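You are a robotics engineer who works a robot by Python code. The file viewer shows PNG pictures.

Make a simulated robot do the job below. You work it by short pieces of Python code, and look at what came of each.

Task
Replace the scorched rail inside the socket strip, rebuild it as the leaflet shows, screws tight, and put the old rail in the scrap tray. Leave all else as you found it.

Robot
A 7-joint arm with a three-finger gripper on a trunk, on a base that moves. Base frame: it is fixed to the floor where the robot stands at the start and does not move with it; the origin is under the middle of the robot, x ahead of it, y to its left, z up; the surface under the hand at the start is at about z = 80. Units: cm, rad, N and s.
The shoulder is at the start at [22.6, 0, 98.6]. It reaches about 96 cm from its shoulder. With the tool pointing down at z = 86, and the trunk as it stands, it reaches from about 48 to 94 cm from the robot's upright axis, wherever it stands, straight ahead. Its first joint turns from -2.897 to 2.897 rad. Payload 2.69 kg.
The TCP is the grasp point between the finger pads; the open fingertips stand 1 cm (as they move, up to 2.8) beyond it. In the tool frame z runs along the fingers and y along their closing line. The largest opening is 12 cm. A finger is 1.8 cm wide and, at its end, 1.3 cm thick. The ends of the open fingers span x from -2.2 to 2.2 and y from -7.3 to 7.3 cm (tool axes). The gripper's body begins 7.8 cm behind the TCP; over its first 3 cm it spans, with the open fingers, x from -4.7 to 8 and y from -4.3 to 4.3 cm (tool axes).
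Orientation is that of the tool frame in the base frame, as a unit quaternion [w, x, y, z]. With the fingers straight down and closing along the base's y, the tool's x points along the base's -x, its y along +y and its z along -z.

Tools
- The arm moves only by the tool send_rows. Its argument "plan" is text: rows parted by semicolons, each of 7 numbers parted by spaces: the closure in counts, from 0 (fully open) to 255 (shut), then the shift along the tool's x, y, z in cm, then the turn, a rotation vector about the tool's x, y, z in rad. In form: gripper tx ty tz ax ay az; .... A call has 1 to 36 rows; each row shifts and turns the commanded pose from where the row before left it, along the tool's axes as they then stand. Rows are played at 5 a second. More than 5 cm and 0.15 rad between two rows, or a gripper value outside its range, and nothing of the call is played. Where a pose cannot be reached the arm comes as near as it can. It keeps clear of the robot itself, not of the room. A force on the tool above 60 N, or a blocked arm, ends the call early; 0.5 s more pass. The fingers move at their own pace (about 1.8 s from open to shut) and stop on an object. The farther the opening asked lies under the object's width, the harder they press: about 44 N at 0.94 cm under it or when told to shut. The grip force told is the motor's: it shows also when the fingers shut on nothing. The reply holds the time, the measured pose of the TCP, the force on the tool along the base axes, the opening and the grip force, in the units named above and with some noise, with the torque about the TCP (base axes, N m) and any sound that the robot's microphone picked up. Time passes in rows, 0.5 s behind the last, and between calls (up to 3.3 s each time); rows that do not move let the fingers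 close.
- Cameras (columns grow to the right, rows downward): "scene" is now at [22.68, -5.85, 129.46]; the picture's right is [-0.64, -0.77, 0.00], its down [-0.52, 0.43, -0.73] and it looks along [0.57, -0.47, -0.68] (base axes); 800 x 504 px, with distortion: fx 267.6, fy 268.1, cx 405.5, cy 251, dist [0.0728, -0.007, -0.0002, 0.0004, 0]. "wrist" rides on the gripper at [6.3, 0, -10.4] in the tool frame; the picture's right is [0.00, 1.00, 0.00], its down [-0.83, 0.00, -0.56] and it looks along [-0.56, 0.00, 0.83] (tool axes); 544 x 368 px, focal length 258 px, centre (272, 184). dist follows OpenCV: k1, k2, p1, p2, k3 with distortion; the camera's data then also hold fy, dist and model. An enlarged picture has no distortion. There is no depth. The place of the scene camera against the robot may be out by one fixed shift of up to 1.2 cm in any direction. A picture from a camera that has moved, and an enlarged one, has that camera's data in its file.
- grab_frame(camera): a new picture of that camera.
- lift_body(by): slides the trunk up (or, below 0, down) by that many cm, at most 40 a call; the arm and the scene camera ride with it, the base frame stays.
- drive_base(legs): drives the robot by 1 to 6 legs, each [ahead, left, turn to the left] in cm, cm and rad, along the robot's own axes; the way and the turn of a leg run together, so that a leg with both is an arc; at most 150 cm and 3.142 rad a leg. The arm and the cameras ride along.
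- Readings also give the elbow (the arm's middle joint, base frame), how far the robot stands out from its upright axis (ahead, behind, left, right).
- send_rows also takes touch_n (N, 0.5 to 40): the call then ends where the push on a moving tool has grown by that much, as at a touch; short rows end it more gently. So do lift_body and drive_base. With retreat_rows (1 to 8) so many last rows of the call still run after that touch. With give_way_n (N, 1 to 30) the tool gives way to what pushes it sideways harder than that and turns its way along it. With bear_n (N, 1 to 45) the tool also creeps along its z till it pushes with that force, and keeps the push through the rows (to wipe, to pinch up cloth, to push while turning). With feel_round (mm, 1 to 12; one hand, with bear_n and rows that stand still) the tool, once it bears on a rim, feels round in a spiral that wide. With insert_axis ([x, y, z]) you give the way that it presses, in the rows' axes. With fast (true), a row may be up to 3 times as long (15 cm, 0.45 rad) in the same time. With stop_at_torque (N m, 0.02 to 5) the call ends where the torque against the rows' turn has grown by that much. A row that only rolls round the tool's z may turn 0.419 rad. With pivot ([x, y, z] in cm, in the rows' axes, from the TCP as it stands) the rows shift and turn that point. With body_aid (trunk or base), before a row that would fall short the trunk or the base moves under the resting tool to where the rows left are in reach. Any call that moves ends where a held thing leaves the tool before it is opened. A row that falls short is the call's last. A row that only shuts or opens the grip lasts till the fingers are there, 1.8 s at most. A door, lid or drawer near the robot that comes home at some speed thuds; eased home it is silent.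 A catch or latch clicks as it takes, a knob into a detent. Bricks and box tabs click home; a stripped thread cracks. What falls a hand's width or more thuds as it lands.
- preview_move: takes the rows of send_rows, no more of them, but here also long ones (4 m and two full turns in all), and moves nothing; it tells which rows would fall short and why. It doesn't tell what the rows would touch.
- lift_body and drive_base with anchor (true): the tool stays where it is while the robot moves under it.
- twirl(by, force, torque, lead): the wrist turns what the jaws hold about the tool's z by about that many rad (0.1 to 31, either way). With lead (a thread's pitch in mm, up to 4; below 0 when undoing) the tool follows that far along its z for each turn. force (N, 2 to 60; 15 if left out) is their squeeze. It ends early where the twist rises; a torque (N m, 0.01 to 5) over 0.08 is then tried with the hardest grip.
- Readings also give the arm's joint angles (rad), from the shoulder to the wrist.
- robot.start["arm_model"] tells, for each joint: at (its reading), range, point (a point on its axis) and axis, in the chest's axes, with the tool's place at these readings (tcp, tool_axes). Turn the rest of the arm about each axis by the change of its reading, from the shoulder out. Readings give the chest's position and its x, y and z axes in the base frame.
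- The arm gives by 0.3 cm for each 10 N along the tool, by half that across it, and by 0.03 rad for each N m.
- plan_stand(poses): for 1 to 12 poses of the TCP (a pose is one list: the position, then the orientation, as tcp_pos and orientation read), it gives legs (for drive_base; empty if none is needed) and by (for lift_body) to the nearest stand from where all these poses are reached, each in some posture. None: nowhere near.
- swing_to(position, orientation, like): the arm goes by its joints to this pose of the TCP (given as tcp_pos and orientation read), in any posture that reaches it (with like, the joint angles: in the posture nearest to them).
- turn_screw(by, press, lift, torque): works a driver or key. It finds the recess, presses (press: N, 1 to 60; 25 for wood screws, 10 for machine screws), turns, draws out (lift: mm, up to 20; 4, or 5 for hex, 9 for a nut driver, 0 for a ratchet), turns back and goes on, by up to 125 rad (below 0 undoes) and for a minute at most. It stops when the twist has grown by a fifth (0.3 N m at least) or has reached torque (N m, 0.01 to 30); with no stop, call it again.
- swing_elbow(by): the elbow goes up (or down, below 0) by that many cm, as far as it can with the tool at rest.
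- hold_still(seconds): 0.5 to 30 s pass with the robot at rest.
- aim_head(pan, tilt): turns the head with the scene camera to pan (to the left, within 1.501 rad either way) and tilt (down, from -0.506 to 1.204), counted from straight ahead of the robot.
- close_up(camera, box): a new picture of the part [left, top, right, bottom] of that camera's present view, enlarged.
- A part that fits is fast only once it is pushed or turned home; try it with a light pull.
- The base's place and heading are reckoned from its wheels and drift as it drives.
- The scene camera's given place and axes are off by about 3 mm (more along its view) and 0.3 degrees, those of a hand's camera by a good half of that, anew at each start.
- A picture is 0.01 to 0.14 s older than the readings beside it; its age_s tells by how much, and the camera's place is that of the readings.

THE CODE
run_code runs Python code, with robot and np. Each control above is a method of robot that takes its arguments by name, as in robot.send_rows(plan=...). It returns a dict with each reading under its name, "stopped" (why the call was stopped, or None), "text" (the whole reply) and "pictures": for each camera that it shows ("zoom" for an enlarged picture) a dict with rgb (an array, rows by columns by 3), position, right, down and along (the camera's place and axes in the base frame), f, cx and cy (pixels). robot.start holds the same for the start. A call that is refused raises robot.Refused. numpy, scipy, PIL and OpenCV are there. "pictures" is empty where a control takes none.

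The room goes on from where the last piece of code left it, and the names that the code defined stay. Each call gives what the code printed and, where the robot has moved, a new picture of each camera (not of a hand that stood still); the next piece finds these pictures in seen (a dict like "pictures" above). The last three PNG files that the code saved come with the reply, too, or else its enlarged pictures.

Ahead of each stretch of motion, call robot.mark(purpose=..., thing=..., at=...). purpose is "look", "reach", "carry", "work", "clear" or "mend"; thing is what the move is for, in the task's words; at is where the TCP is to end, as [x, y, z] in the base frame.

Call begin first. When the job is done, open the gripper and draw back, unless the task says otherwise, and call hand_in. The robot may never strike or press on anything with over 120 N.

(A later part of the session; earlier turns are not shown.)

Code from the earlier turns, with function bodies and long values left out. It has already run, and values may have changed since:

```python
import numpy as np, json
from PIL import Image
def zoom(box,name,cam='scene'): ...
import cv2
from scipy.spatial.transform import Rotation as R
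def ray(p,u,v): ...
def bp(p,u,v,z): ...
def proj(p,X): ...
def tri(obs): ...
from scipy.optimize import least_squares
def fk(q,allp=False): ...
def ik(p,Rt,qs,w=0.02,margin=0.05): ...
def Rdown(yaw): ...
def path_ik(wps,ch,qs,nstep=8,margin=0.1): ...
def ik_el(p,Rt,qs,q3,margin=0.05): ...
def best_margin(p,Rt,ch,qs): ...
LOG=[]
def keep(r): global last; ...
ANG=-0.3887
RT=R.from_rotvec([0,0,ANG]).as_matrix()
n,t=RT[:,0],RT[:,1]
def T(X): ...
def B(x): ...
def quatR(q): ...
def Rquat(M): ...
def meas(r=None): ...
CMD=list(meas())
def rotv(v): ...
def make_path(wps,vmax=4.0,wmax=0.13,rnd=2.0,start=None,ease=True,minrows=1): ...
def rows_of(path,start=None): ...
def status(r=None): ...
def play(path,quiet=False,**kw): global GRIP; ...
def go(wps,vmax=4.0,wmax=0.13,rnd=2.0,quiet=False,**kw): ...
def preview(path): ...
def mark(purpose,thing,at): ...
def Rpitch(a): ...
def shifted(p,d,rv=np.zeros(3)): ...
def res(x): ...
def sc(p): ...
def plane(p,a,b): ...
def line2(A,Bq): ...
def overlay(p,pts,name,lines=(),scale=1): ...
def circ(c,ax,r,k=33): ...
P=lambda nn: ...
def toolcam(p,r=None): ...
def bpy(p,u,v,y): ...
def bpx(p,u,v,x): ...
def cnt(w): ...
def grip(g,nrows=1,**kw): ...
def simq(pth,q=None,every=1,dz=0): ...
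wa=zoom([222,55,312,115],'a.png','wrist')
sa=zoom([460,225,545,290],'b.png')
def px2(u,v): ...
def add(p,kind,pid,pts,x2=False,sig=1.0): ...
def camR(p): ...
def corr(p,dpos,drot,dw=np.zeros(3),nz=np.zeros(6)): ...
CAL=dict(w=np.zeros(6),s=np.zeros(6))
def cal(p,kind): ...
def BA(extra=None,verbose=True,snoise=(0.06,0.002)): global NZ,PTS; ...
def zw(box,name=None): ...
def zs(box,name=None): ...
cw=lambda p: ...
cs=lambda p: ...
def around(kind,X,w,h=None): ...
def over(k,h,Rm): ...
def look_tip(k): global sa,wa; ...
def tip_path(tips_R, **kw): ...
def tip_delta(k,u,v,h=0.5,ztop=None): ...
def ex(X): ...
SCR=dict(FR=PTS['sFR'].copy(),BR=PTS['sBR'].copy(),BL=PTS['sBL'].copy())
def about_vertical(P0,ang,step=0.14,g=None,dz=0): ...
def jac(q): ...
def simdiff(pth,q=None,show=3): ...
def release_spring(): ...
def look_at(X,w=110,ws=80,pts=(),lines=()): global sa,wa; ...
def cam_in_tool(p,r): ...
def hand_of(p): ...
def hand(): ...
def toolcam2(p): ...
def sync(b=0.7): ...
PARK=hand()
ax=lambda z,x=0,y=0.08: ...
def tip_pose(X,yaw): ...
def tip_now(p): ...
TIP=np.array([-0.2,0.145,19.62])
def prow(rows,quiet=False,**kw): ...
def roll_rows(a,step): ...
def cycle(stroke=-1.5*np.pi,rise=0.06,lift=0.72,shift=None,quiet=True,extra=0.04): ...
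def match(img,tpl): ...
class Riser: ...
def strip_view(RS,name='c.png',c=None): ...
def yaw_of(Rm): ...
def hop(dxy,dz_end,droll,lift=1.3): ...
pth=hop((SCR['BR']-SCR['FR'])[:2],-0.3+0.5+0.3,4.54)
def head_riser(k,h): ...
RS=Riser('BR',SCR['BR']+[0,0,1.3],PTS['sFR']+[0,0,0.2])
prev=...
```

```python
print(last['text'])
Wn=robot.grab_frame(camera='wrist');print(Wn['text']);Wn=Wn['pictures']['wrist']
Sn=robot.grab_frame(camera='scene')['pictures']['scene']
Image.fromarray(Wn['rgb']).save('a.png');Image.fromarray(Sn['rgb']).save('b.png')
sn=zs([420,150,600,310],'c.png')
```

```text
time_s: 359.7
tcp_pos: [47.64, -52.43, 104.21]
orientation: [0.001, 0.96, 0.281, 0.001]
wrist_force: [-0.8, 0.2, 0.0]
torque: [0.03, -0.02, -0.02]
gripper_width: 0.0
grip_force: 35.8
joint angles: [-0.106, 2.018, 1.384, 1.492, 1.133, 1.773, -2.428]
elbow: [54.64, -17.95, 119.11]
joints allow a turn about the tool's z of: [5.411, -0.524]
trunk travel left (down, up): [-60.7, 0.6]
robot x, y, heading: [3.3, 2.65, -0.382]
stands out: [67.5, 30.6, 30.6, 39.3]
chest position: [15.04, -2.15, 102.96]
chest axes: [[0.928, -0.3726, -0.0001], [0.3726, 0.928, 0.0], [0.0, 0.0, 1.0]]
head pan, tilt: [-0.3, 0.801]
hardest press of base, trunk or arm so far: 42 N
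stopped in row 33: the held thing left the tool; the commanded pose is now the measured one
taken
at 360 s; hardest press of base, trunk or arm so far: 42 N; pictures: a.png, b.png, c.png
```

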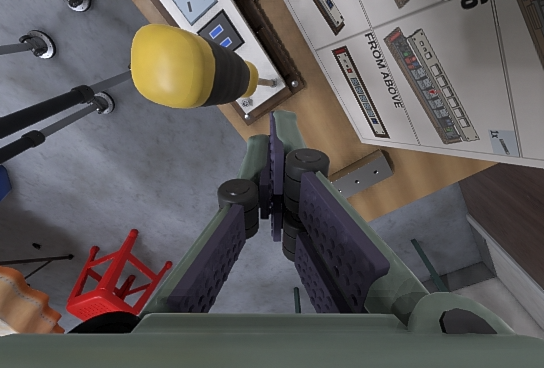

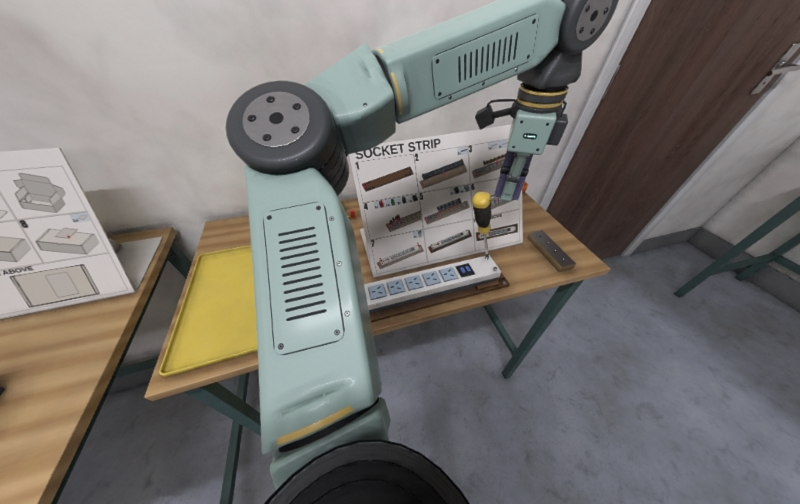

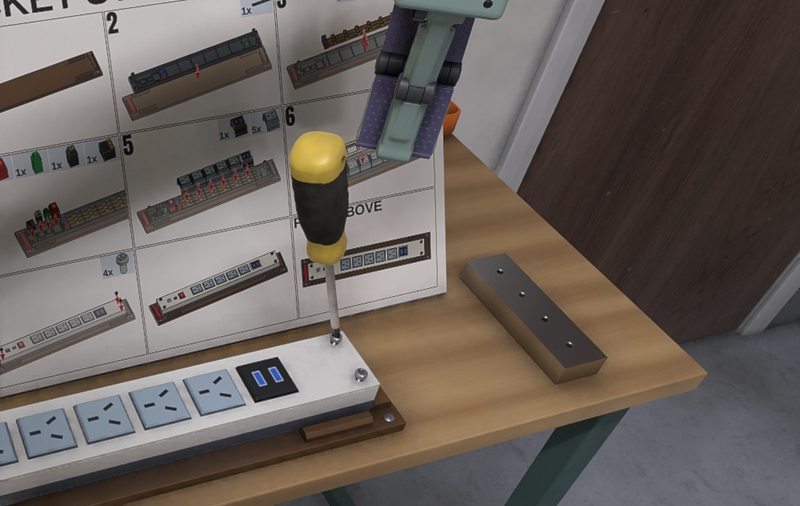

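```python
for l in LOG:
    if l['time_s']>275: print(l['time_s'],l['gripper_width'],l['grip_force'],T(l['torque']).round(2),T(l['wrist_force']).round(1))
print(Wn['age_s'],Sn['age_s'],sn['age_s'],wa['age_s'],sa['age_s'])
wn=zw([120,10,310,135],'a.png')
sn=zs([445,180,545,275],'b.png')
print(wn['age_s'],sn['age_s'])
```

```text
275.9 5.09 0.0 [-0.01 -0.01  0.  ] [-0.1  0.3 -0.3]
277.2 4.41 0.0 [-0.01  0.02 -0.04] [-0.3 -0.1 -0.6]
278.3 3.2 43.5 [-0.05 -0.    0.  ] [ 1.1 -0.5 -0.2]
283.6 3.2 43.8 [ 0.06 -0.01 -0.01] [ 0.2  0.1 -1.8]
284.9 3.2 43.5 [ 0.07 -0.08  0.01] [0.1 0.9 4.2]
287.7 3.2 43.9 [-0.04 -0.3   0.  ] [2.5 0.  4.6]
288.2 3.2 43.9 [-0.09 -0.05 -0.01] [ 0.1 -0.5  8. ]
295.2 3.2 43.7 [-0.18 -0.09 -0.03] [ 0.6 -0.6  6.4]
302.2 3.2 43.7 [-0.04 -0.18  0.01] [-0.  -1.2  7.6]
302.5 3.2 43.3 [ 0.02 -0.06 -0.01] [ 1.  -0.   7.3]
309.6 3.2 43.3 [-0.1   0.06 -0.01] [-0.6  0.5  4.7]
316.5 3.2 43.5 [ 0.02  0.11 -0.02] [-0.5  1.1  5. ]
320.2 3.2 43.5 [-0.01 -0.03  0.03] [ 0.2  0.5 -0.4]
324.5 3.2 44.0 [-0.01 -0.11  0.01] [1.  0.1 6.9]
331.6 3.2 43.7 [-0.02  0.04 -0.01] [-0.4  0.2  6.5]
338.6 3.2 43.8 [-0.06 -0.06 -0.02] [ 0.6 -0.2  7.2]
345.6 3.2 43.8 [ 0.08 -0.06 -0.01] [1.1 0.4 8. ]
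352.6 3.2 43.7 [-0.01 -0.22 -0.01] [ 1.  -0.9  8.5]
359.7 0.0 35.8 [ 0.04 -0.01 -0.02] [-0.8 -0.1  0. ]
0.026 0.02 0.02 0.026 0.02
0.026 0.02
at 360 s; hardest press of base, trunk or arm so far: 42 N; pictures: a.png, b.png
```

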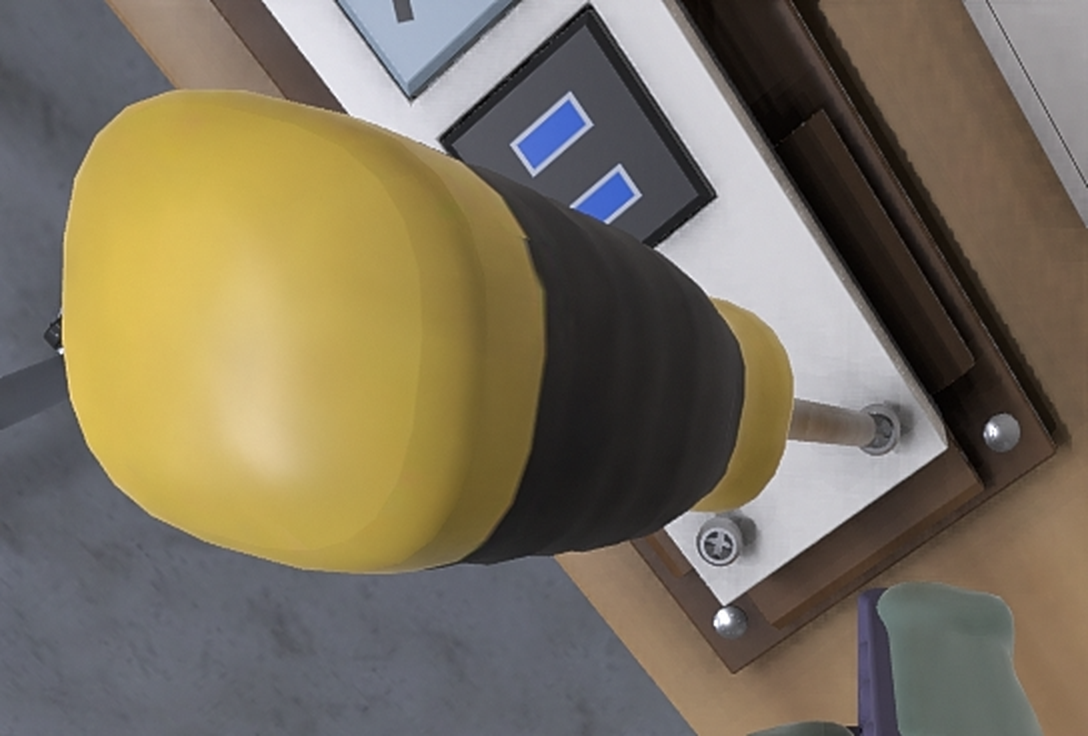

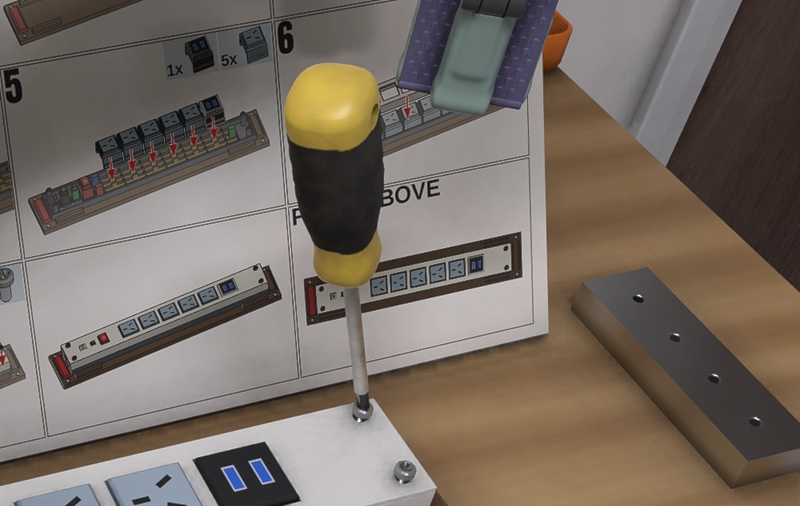

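```python
X,d=line2(plane(cw(wn),px2(880,430),px2(290,330)),plane(cs(sn),(361,405),(332,105)))
X,d=T(X),T(d);d*=np.sign(d[2]);print('axis',d,'lean',np.degrees(np.arccos(d[2])),'at z 85',X+d*(85-X[2])/d[2])
r=keep(robot.hold_still(seconds=0.5));status()
sn2=zs([445,180,545,275],'b.png')
```

```text
axis [-0.021  0.304  0.953] lean 17.72340504792037 at z 85 [ 64.162 -30.806  85.   ]
t=360.2 tcp [ 63.95 -30.48 104.22] cmd [ 63.77 -30.35 104.28] rot err [-0.001 -0.001 -0.001] F [-0.3  1.  -0.7] M [-0.02  0.01 -0.05] w 0.0 gf 35.6 stop None
   q [-0.106, 2.019, 1.384, 1.492, 1.133, 1.773, -2.426] elbow [ 57.   4. 119.] trunk [-60.7, 0.6]
   >> mean force: [-0.1, -0.07, -0.14] | hardest press of base, trunk or arm so far: 42 N
at 360 s; hardest press of base, trunk or arm so far: 42 N; pictures: scene, wrist, b.png
```

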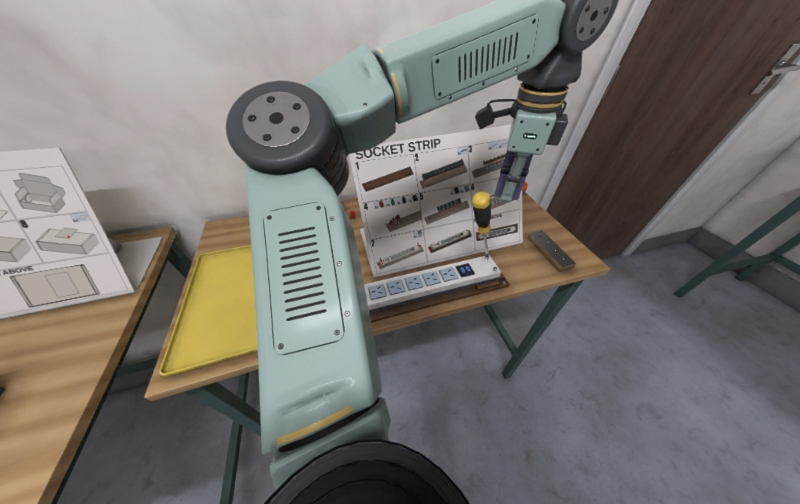

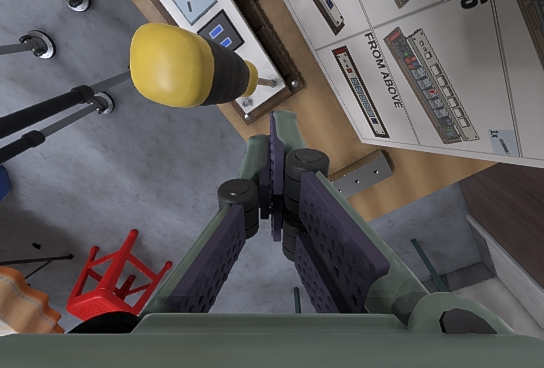

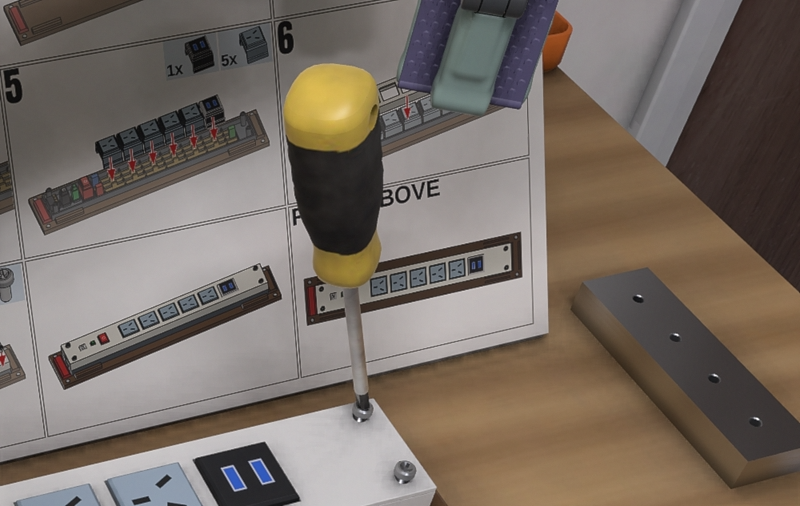

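```python
# relative to the screw head in the same pictures
hw=T(bp(cw(wn),*px2(880,430),85.0));hs=T(bp(cs(sn),361,406,85.0));print(hw,hs)
def mv(p,dT): q=dict(p);q['position']=p['position']+B(dT);return q
S_top=np.array([*SCR['BR'][:2],85.0])
wn_c=mv(cw(wn),S_top-hw);sn_c=mv(cs(sn),S_top-hs)
X,d=line2(plane(wn_c,px2(880,430),px2(290,330)),plane(sn_c,(361,406),(332,105)));X,d=T(X),T(d);d*=np.sign(d[2]);print(d)
tipD=S_top-0.25*d
o,dd=ray(sn_c,374,112);o,dd=T(o),T(dd)
ss=np.linspace(30,70,4001);Pp=o+ss[:,None]*dd;rel=Pp-tipD;al=rel@d;rad=rel-al[:,None]*d;rn=np.linalg.norm(rad,axis=1)
i=np.argmax(rn<1.62) if (rn<1.62).any() else rn.argmin();print('hole',al[i],rn[i],rad[i]/rn[i],'min',rn.min())
hx=-rad[i]/rn[i]
L=[circ(tipD+s*d,d,r_) for s,r_ in((20.6,1.0),(19.6,1.62),(17,1.62),(11.4,1.25))]+[[tipD,tipD+21*d]]
overlay(wn_c,[],'a.png',L,2);overlay(sn_c,[],'b.png',L,1)
print('tool x now',CMD[1][:,0],'wanted',hx)
```

```text
[ 63.974 -30.623  85.   ] [ 63.872 -30.667  85.   ]
[-0.02   0.303  0.953]
hole 19.1204799118157 1.6194017889514463 [-0.832 -0.534  0.152] min 1.3958411773669699
tool x now [0.574 0.819 0.002] wanted [ 0.832  0.534 -0.152]
at 360 s; hardest press of base, trunk or arm so far: 42 N; pictures: a.png, b.png
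```

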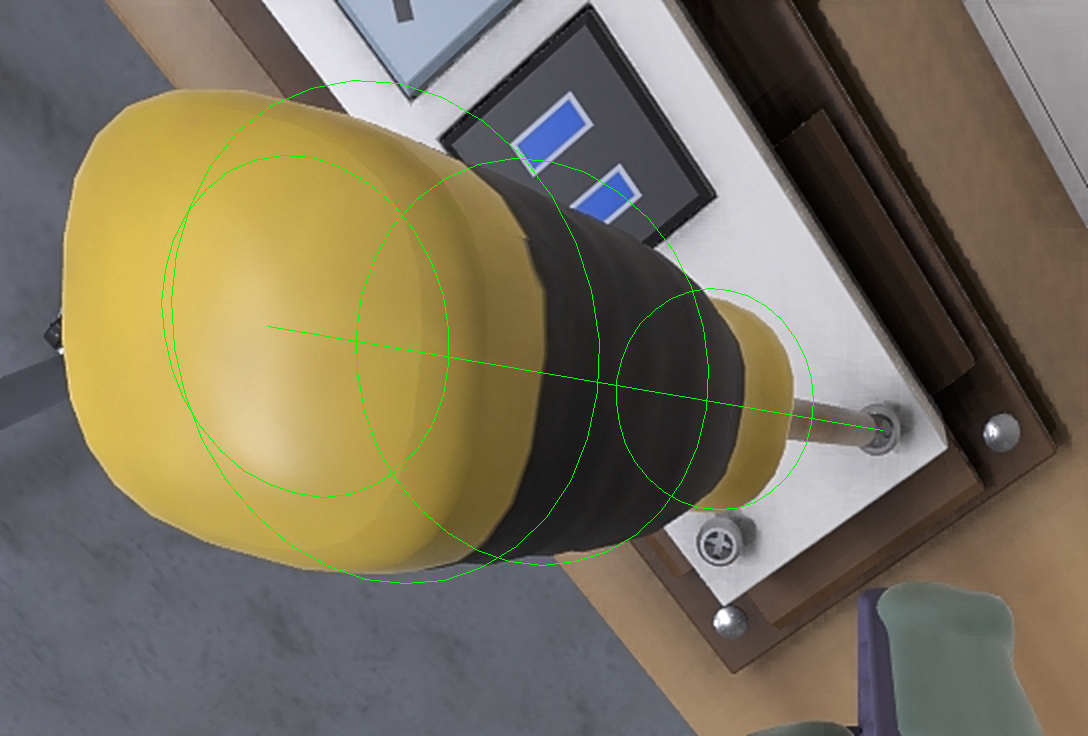

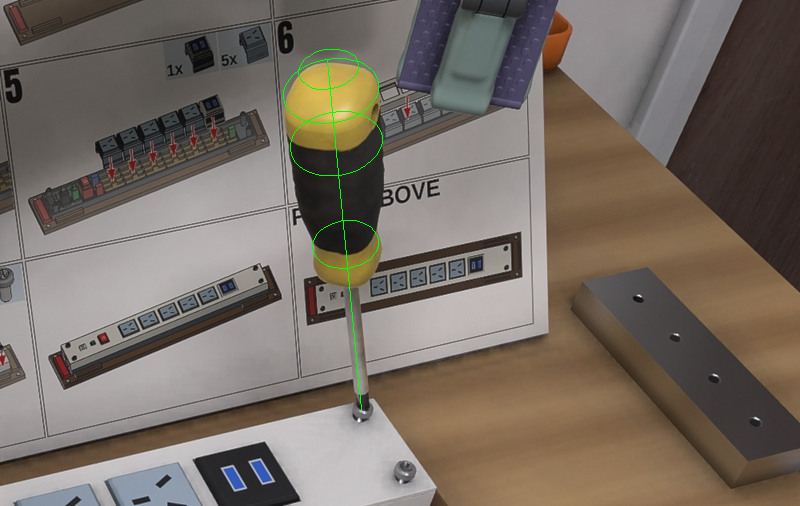

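```python
def fitd(x):
    d=np.array([x[0],x[1],np.sqrt(1-x[0]**2-x[1]**2)]);C=S_top+(x[2]-0.25)*d
    return np.r_[(proj(wn_c,B(C))-px2(292,330))/6,(proj(sn_c,B(C))-[332,103])/3,(x[2]-19.6)/0.3]
s=least_squares(fitd,[-0.02,0.3,19.6]);d=np.array([s.x[0],s.x[1],np.sqrt(1-s.x[0]**2-s.x[1]**2)]);print(d,s.x[2],s.fun)
tipD=S_top-0.25*d
o,dd=ray(sn_c,374,112);o,dd=T(o),T(dd)
Pp=o+ss[:,None]*dd;rel=Pp-tipD;al=rel@d;rad=rel-al[:,None]*d;rn=np.linalg.norm(rad,axis=1)
i=np.argmax(rn<1.62) if (rn<1.62).any() else rn.argmin();print('hole',al[i],rn[i],rad[i]/rn[i],'min',rn.min());hx=-rad[i]/rn[i]
L=[circ(tipD+s_*d,d,r_) for s_,r_ in((20.6,1.0),(19.6,1.62),(17.9,1.62),(11.4,1.25))]+[[tipD,tipD+21*d]]
overlay(wn_c,[],'a.png',L,2);overlay(sn_c,[],'b.png',L,1)
zt=-d;xt=hx-zt*(hx@zt);xt/=np.linalg.norm(xt);Rg=np.array([xt,np.cross(zt,xt),zt]).T
pg=tipD+19.55*d;ppre=pg+5.2*d
sync()
wps=[(CMD[0]+[0.2,-0.3,5.2],None,255),(ppre+[0,-2.5,1.0],R.from_matrix([CMD[1],Rg]).mean().as_matrix(),cnt(4.0)),(ppre,Rg,cnt(5.6))]
pth=make_path(wps,vmax=3,wmax=0.1,rnd=1.0);simdiff(pth,show=1);preview(pth)
# clearance of the fingertips from the handle's end
for p,Rm,g in pth:
    c=Rm.T@(tipD+20.9*d-p);print(c.round(1),round(g))
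```

```text
[-0.047  0.322  0.946] 19.645237679559493 [ 0.129  1.08  -1.426 -0.06   0.151]
hole 19.538144519345305 1.6198293943735151 [-0.735 -0.652  0.185] min 1.5036157842165692
0 [ 63.8 -30.4 105.7] [-0.1   2.04  1.37  1.47  1.12  1.79 -2.42] [ 57.   4. 120.]
1 [ 63.9 -30.6 108.3] [-0.08  2.07  1.36  1.4   1.1   1.84 -2.4 ] [ 56.   3. 121.]
2 [ 63.5 -28.7 109.4] [-0.18  2.06  1.28  1.49  1.09  1.8  -2.37] [ 56.   6. 121.]
3 [ 62.8 -25.9 109.2] [-0.32  2.02  1.19  1.64  1.09  1.74 -2.34] [ 56.  11. 120.]
4 [ 62.6 -24.3 108.7] [-0.41  1.96  1.12  1.74  1.11  1.68 -2.3 ] [ 56.  14. 118.]
5 [ 62.6 -23.3 108.4] [-0.47  1.91  1.08  1.8   1.12  1.63 -2.26] [ 56.  16. 117.]
6 [ 62.6 -22.8 108.2] [-0.5   1.89  1.07  1.82  1.13  1.62 -2.24] [ 56.  17. 116.]
every row is in reach
[ 4.6 -4.5  1.1] 255
[ 4.7 -4.6  3.7] 255
[ 3.4 -3.5  4.5] 223
[ 1.8 -1.7  4.4] 178
[ 0.9 -0.8  4.1] 156
[ 0.3 -0.3  3.9] 142
[ 0.  -0.   3.9] 136
at 360 s; hardest press of base, trunk or arm so far: 42 N; pictures: scene, wrist, a.png, b.png
```

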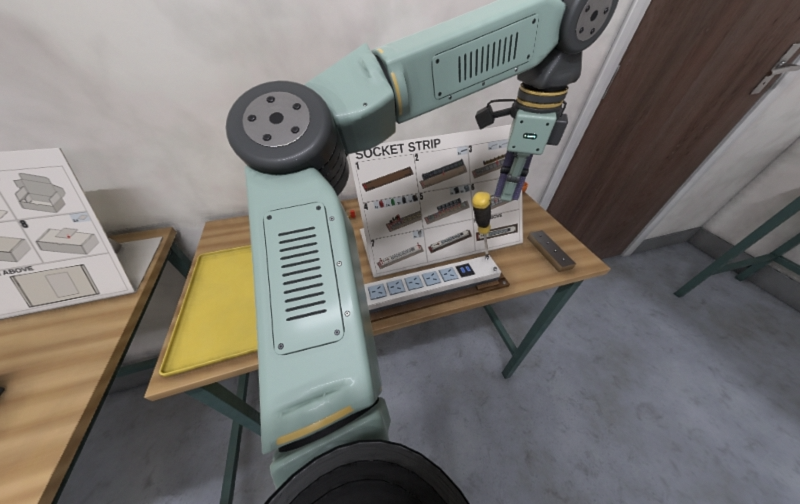

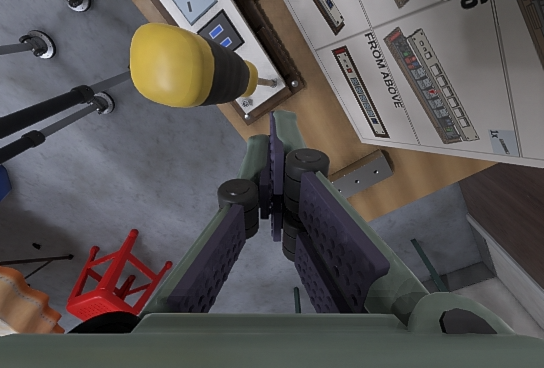

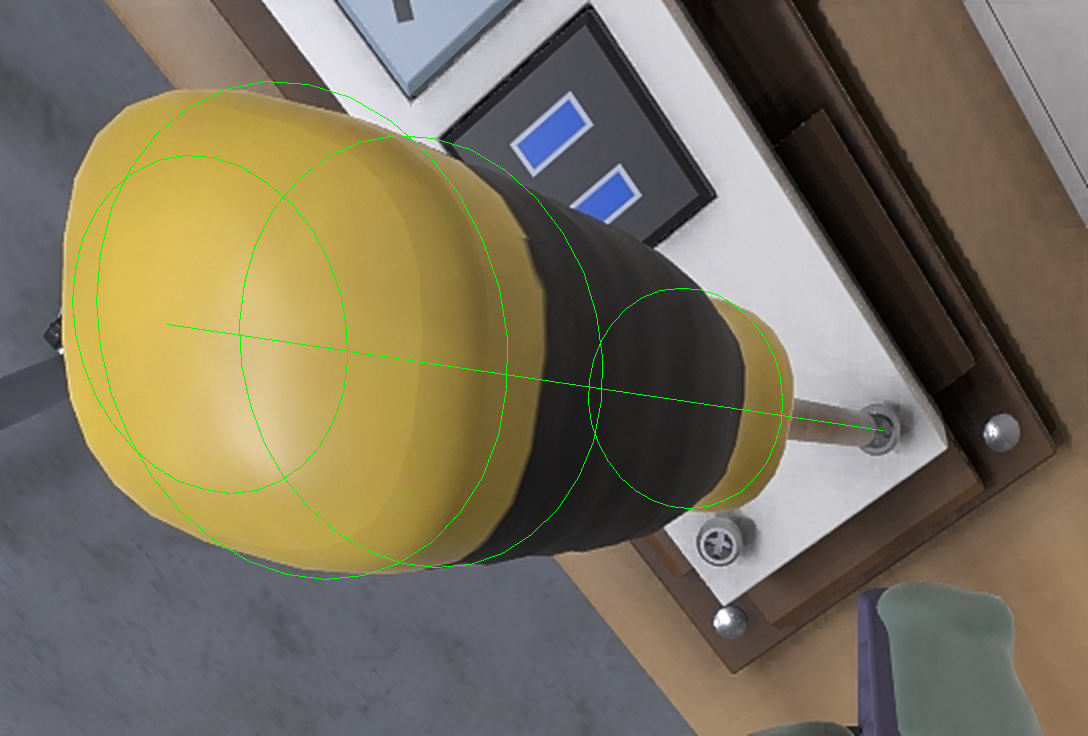

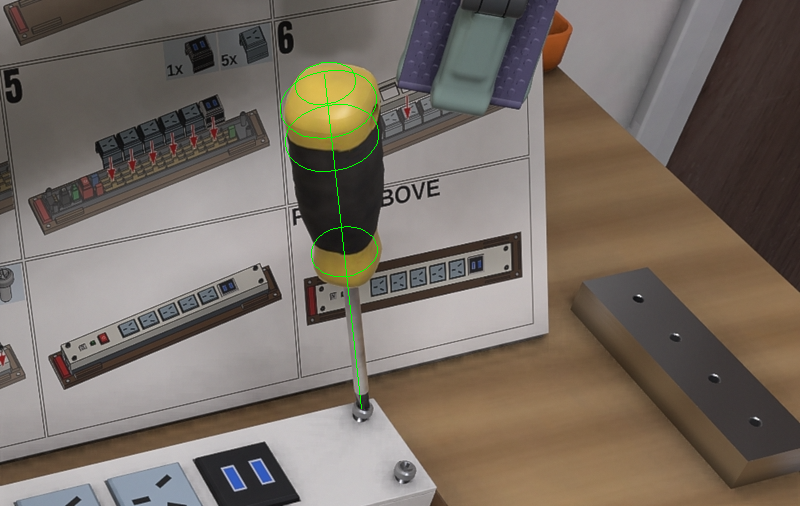

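```python
wps=[(CMD[0]+[0.2,-0.3,5.4],None,255),(ppre+[0,-2.5,1.2],R.from_matrix([CMD[1],Rg]).mean().as_matrix(),cnt(4.5)),(ppre,Rg,cnt(6.2))]
mark('mend','screwdriver',pg)
go(wps,vmax=3,wmax=0.1,rnd=1.0)
wn=zw([180,40,370,170],'a.png');sn=zs([435,165,555,275],'b.png')
hw=T(bp(cw(wn),*px2(544,368),85.0))
L=[circ(tipD+s_*d,d,r_) for s_,r_ in((20.6,1.0),(19.6,1.62),(17.9,1.62),(11.4,1.25))]+[[tipD,tipD+21*d]]
overlay(cw(wn),[S_top,SCR['FR']+[0,0,0.4]],'a.png',L,2);overlay(cs(sn),[S_top,SCR['FR']+[0,0,0.4]],'b.png',L,1)
print(hand())
```

```text
t=362.1 tcp [ 62.79 -23.   108.13] cmd [ 62.64 -22.85 108.17] rot err [0.002 0.002 0.001] F [-0.3 -0.   0.3] M [-0.    0.03 -0.02] w 6.19 gf 0.2 stop None
   q [-0.497, 1.901, 1.082, 1.815, 1.121, 1.602, -2.232] elbow [ 55.  17. 116.] trunk [-60.7, 0.6]
   >> joints allow a turn about the tool's z of: [5.236, -0.873] | hardest press of base, trunk or arm so far: 42 N
(array([ 62.715, -23.022, 107.938]), array([[ 0.732,  0.679,  0.048],
       [ 0.656, -0.684, -0.32 ],
       [-0.185,  0.266, -0.946]]))
at 362 s; hardest press of base, trunk or arm so far: 42 N; pictures: scene, wrist, a.png, b.png
```

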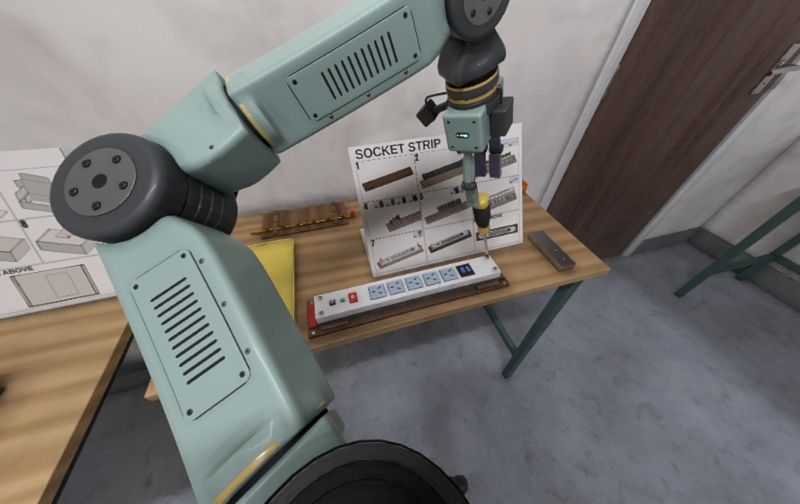

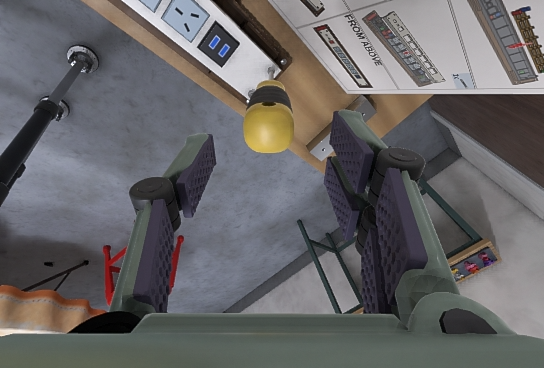

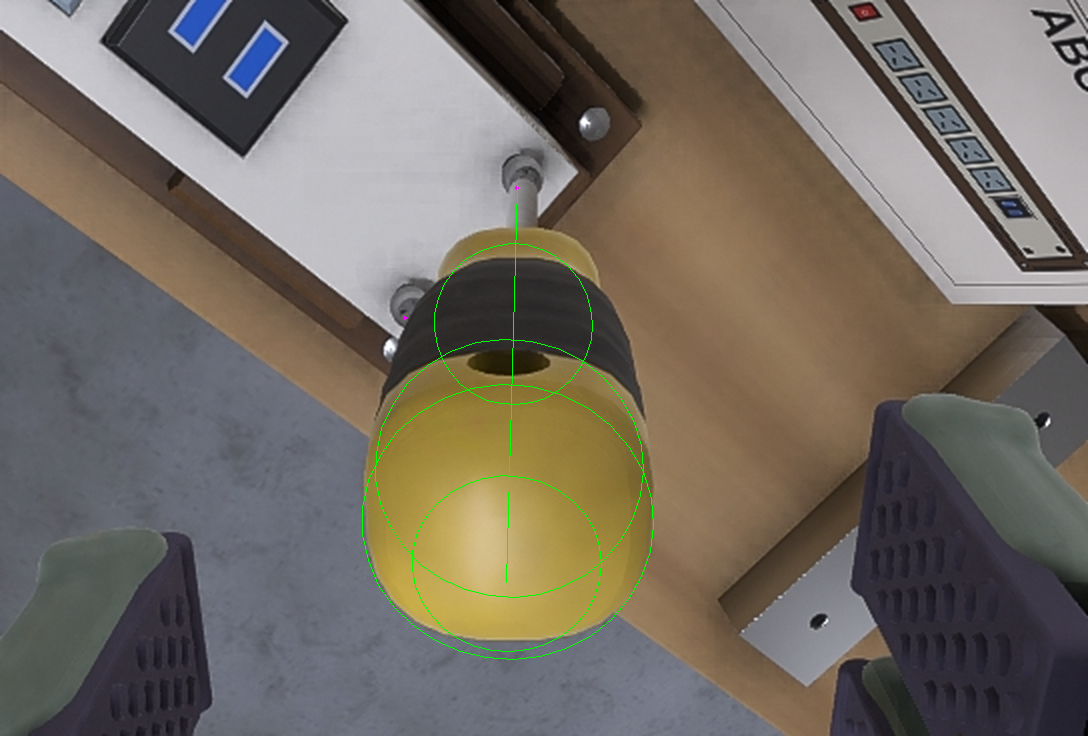

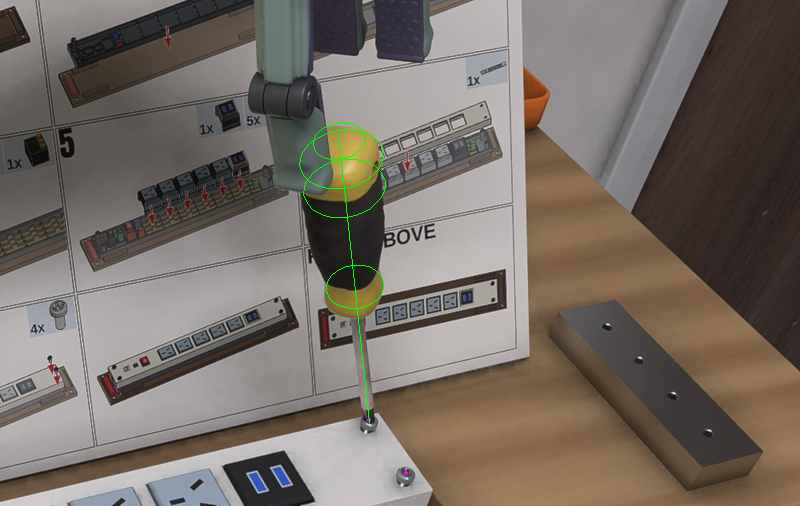

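```python
wt=toolcam2(wn);tp,Rm=hand_of(wn)
Cpred=Rm.T@(tipD+19.6*d-tp);o,dd=ray(wt,*px2(508,503));C=o+dd*((Cpred-o)@wt['along'])/(dd@wt['along'])
St=Rm.T@(T(bp(cw(wn),*px2(522,177),85.0))-tp)
print('handle',C,'pred',Cpred,'screw',St)
a=(St-C)/np.linalg.norm(St-C);dR=rotv(np.cross([0,0,1.],a));print(a)
loc=C+a*(19.6-18.6)-dR@np.array([0,0.08,0])
Rg2=CMD[1]@dR;pg2=CMD[0]+CMD[1]@loc;print(loc,pg2)
go([(pg2-Rg2[:,2]*4.0,Rg2,cnt(5.4)),(pg2,Rg2,cnt(4.6))],vmax=2.0,rnd=0.5,touch_n=5)
wn=zw([200,60,350,200]);tp,Rm=hand_of(wn);ax=lambda z,x=0,y=0.08:tp+Rm@np.array([x,y,z])
L=[circ(ax(-1.0),Rm[:,2],1.62),circ(ax(7.2),Rm[:,2],1.25),[ax(-2.3),ax(18.6)]]
overlay(cw(wn),[ax(18.6)],'a.png',L,2)
```

```text
handle [ 0.252 -0.109  5.037] pred [ 0.004 -0.108  4.872] screw [ 0.209  0.008 24.207]
[-0.002  0.006  1.   ]
[ 0.25  -0.183  6.038] [ 62.982 -24.503 102.364]
t=365.1 tcp [ 63.25 -24.58 102.4 ] cmd [ 62.98 -24.5  102.36] rot err [0.002 0.003 0.001] F [ 0.2 -1.3 -0.3] M [0.03 0.01 0.01] w 4.55 gf 0.0 stop None
   q [-0.487, 1.841, 1.183, 1.888, 1.206, 1.501, -2.253] elbow [ 57.  17. 114.] trunk [-60.7, 0.6]
   >> joints allow a turn about the tool's z of: [5.236, -0.873] | hardest press of base, trunk or arm so far: 42 N
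at 365 s; hardest press of base, trunk or arm so far: 42 N; pictures: scene, wrist, a.png
```

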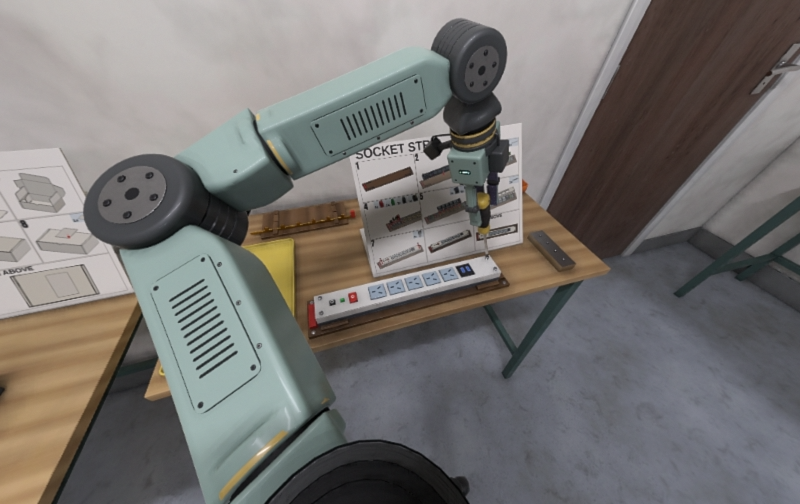

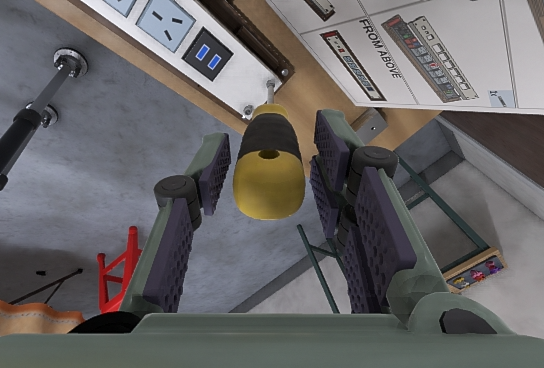

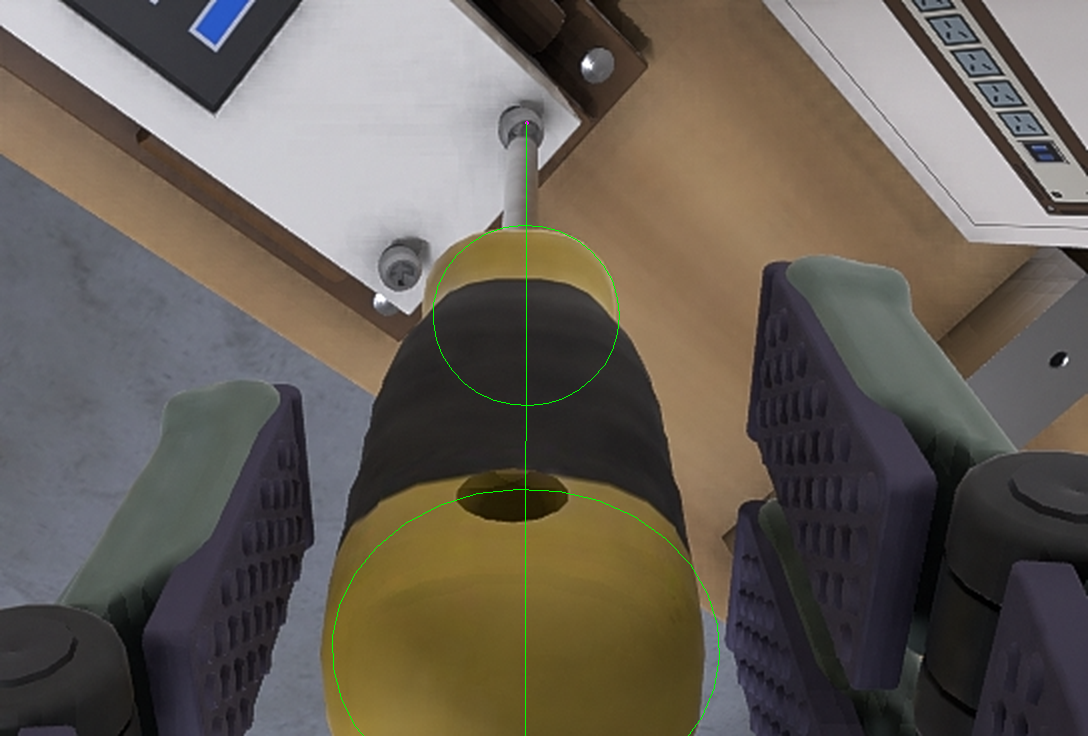

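```python
p1=CMD[0]+CMD[1]@[-0.05,-0.1,0]
play([(p1,CMD[1].copy(),cnt(4.6)),(p1,CMD[1].copy(),255),(p1,CMD[1].copy(),255)])
W_held=robot.grab_frame(camera='wrist')['pictures']['wrist']
TIP=np.array([-0.12,0.08,18.6])
if 3.0<last['gripper_width']<3.5:
    tp0=CMD[0]+CMD[1]@TIP
    zt=CMD[1][:,2];ax_=np.cross(zt,[0,0,-1.]);Rv=rotv(ax_/np.linalg.norm(ax_)*np.arccos(-zt[2]))@CMD[1]
    pth=tip_path([(tp0+[0,0,0.05],Rv)],wmax=0.05);pth+=[(pth[-1][0]+[0,0,h],Rv,255) for h in (0.2,0.6,1.0,1.3)]
    play(pth)
    look_tip('BR')
```

```text
t=366.4 tcp [ 63.1  -24.65 102.37] cmd [ 62.88 -24.47 102.35] rot err [0.003 0.001 0.001] F [-0.7  0.5 -0.6] M [-0.02 -0.02  0.02] w 3.2 gf 43.4 stop None
   q [-0.487, 1.841, 1.182, 1.894, 1.206, 1.499, -2.258] elbow [ 56.  17. 114.] trunk [-60.7, 0.6]
   >> mean force: [-0.03, 0.08, -0.27] | joints allow a turn about the tool's z of: [5.236, -0.873] | hardest press of base, trunk or arm so far: 42 N
t=369.3 tcp [ 63.99 -30.78 104.93] cmd [ 63.8  -30.55 104.79] rot err [-0.006 -0.002  0.001] F [-0.7  0.5 -0.9] M [ 0.01  0.   -0.01] w 3.2 gf 43.8 stop None
   q [-0.098, 2.007, 1.367, 1.482, 1.145, 1.787, -2.227] elbow [ 57.   4. 119.] trunk [-60.7, 0.6]
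   >> joints allow a turn about the tool's z of: [5.236, -0.873] | hardest press of base, trunk or arm so far: 42 N
tip-screw [-0.105 -0.202  1.585]
at 369 s; hardest press of base, trunk or arm so far: 42 N; pictures: scene, wrist, a.png, b.png
```

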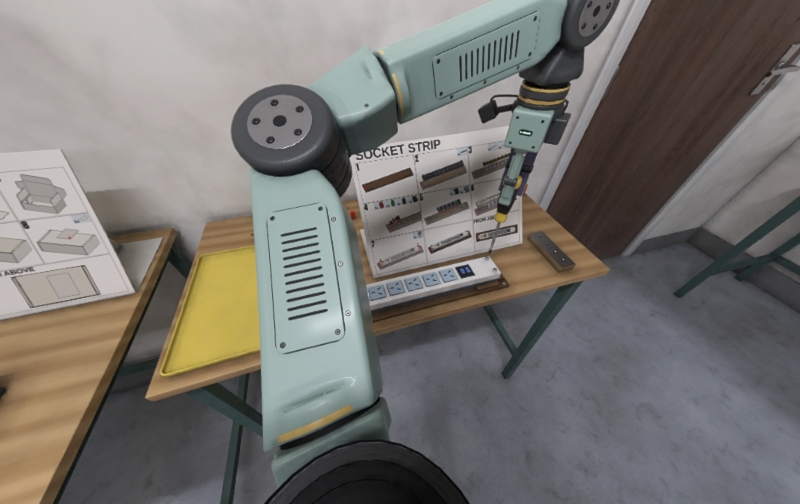

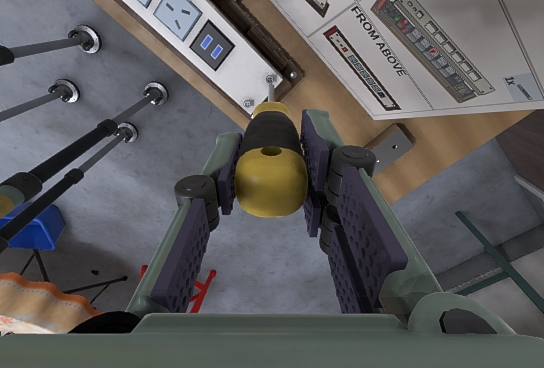

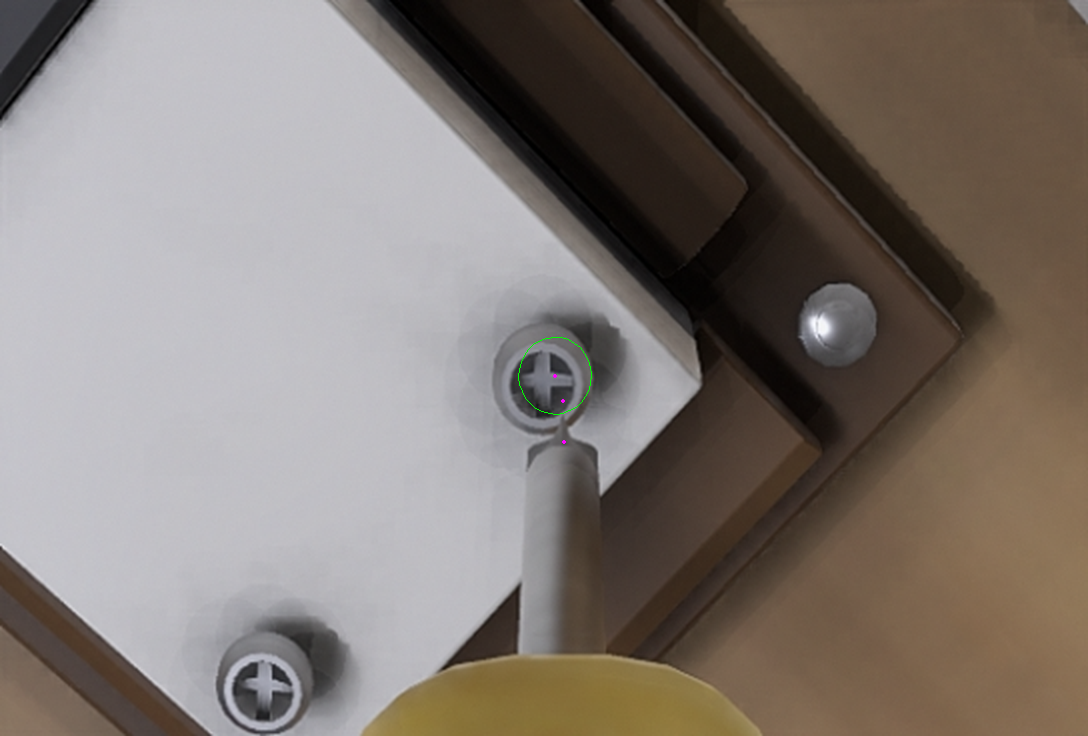

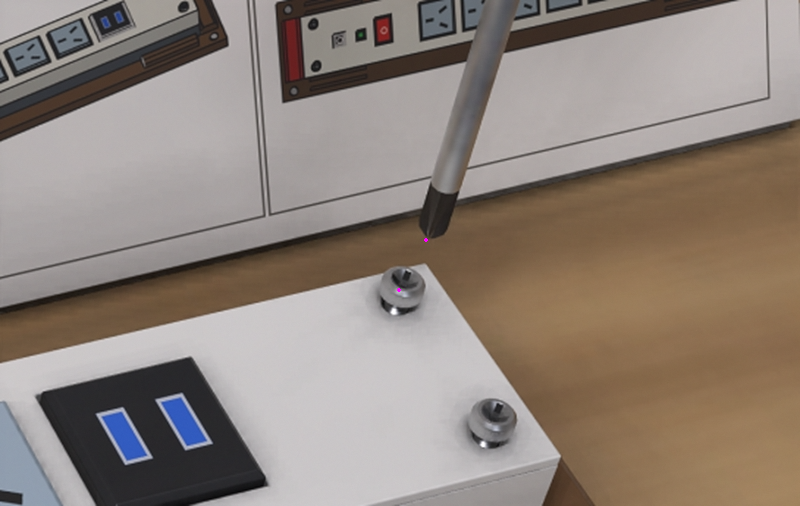

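```python
print('px per cm',RS.up)
PARK_tip=PARK[0]+PARK[1]@np.array([-0.2,0.145,19.62]);PARK_R=PARK[1].copy()
ref_boxes=[[296,270,366,345],[470,240,540,300],[515,222,585,280]]
Sref=[zs(b) for b in ([290,250,420,345],[440,225,590,310])]
mark('carry','screwdriver',[69.4,-18,104.8])
r=keep(robot.drive_base(legs=[[0,0,0.2]]));print(r['text'])
sA=zs([330,235,470,325],'a.png');sB=zs([490,225,650,325],'b.png')
```

```text
px per cm [ 10.743 -33.54 ]
time_s: 370.7
tcp_pos: [57.7, -42.68, 104.77]
orientation: [-0.001, 0.96, 0.28, 0.001]
wrist_force: [-0.8, -0.6, -1.3]
torque: [0.0, -0.03, -0.01]
gripper_width: 3.2
grip_force: 43.9
joint angles: [-0.093, 2.009, 1.37, 1.48, 1.145, 1.791, -2.225]
elbow: [57.52, -7.65, 119.15]
trunk travel left (down, up): [-60.9, 0.5]
robot x, y, heading: [3.27, 2.47, -0.182]
stands out: [68.7, 30.6, 30.6, 39.7]
chest position: [15.75, 0.4, 103.23]
chest axes: [[0.9839, -0.1786, -0.0001], [0.1786, 0.9839, -0.0002], [0.0001, 0.0002, 1.0]]
head pan, tilt: [-0.3, 0.801]
hardest press of base, trunk or arm so far: 42 N
at 371 s; hardest press of base, trunk or arm so far: 42 N; pictures: scene, wrist, a.png, b.png
```

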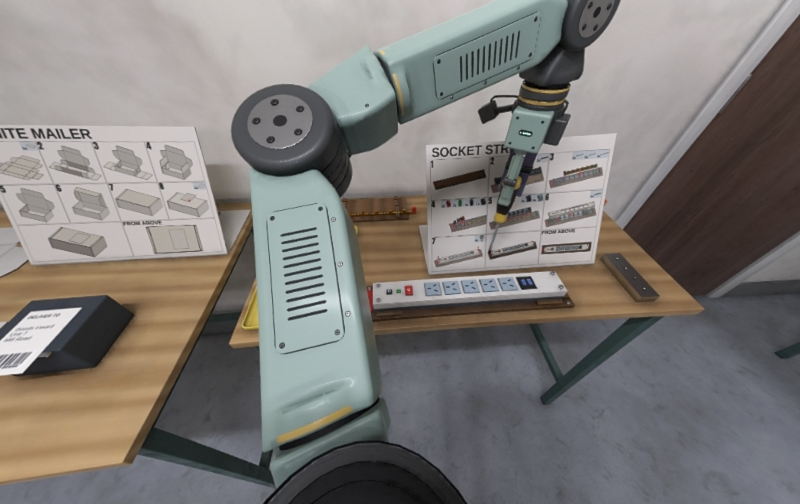

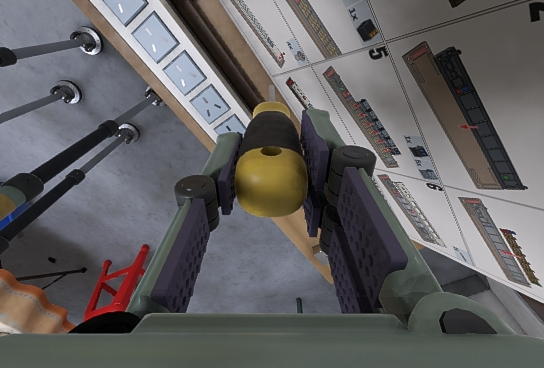

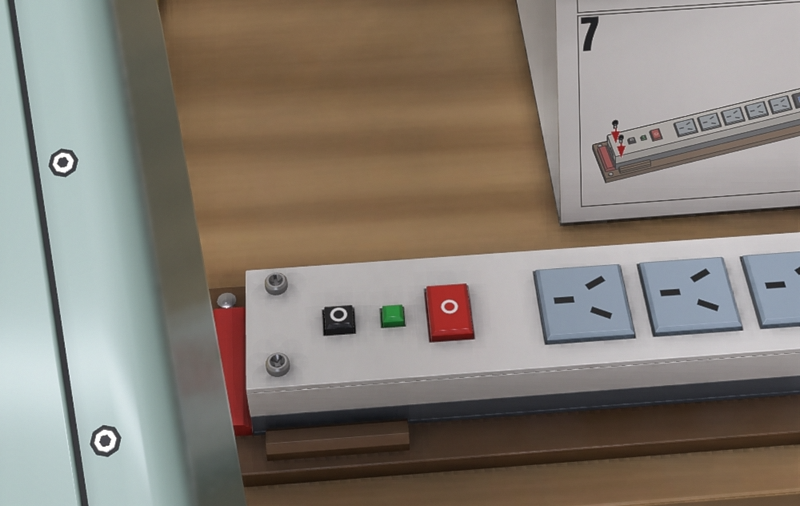

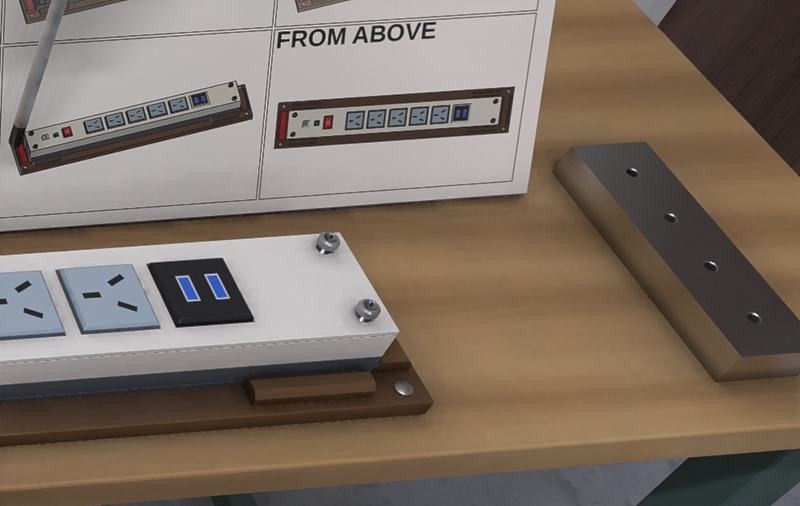

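```python
HEAD=-0.382
STORE={}  # other named table points to be shifted along
def register(obs,heading):
    global RT,ANG,HEAD,PARK_tip,n,t
    CAL['s'][:3]=rotv([0,0,heading-HEAD])@CAL['s'][:3];HEAD=heading
    A=np.array([PTS[nm] for p,nm,u,v in obs]);Bq=np.array([T(bp(cs(p),u,v,PTS[nm][2])) for p,nm,u,v in obs])
    def f(x): return ((A@rotv([0,0,x[0]]).T)[:,:2]+x[1:]-Bq[:,:2]).ravel()
    s=least_squares(f,np.zeros(3));print('dang,shift',s.x,'res',s.fun.round(2))
    ANG+=s.x[0];RT=rotv([0,0,ANG]);n,t=RT[:,0],RT[:,1]
    off=rotv([0,0,-s.x[0]])@np.r_[s.x[1:],0]
    for D in (PTS,SCR,STORE):
        for k in D:D[k]=D[k]+off
    PARK_tip=PARK_tip+off;print('off',off);return off
register([(sA,'cBL',246,271),(sA,'btn',338,314),(sA,'rivBL',227,300),(sB,'cBR',339,233),(sB,'cFR',399,332),(sB,'rivFR',403,387),(sB,'h1',632,172),(sB,'h2',670,217),(sB,'h3',711,266),(sB,'h4',754,318),(sB,'kFL',574,147),(sB,'kNL',742,356)],last['robot x, y, heading'][2])
CMD[0],CMD[1]=hand();print(CMD[0],meas()[0],yaw_of(CMD[1])%(2*np.pi))
for nm,u,v in(('BL',276,280),('FL',277,361)):print(nm,T(bp(cs(sA),u,v,84.65)),SCR[nm])
print(T(last['chest position']))
```

```text
dang,shift [-0.003 -0.042  0.026] res [ 0.03 -0.06 -0.02 -0.08 -0.02 -0.03  0.03 -0.04  0.05 -0.   -0.04 -0.    0.   -0.01 -0.04  0.02  0.02  0.04  0.03  0.02 -0.    0.09 -0.03  0.06]
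off [-0.042  0.026  0.   ]
[ 69.354 -17.414 104.665] [ 69.617 -17.446 104.77 ] 4.099891764443328
BL [63.787  8.911 84.65 ] [63.776  8.841 84.643]
FL [59.981  8.939 84.65 ] [59.983  8.858 84.64 ]
[ 14.407   6.377 103.23 ]
at 371 s; hardest press of base, trunk or arm so far: 42 N; pictures: none, as the robot has not moved
```

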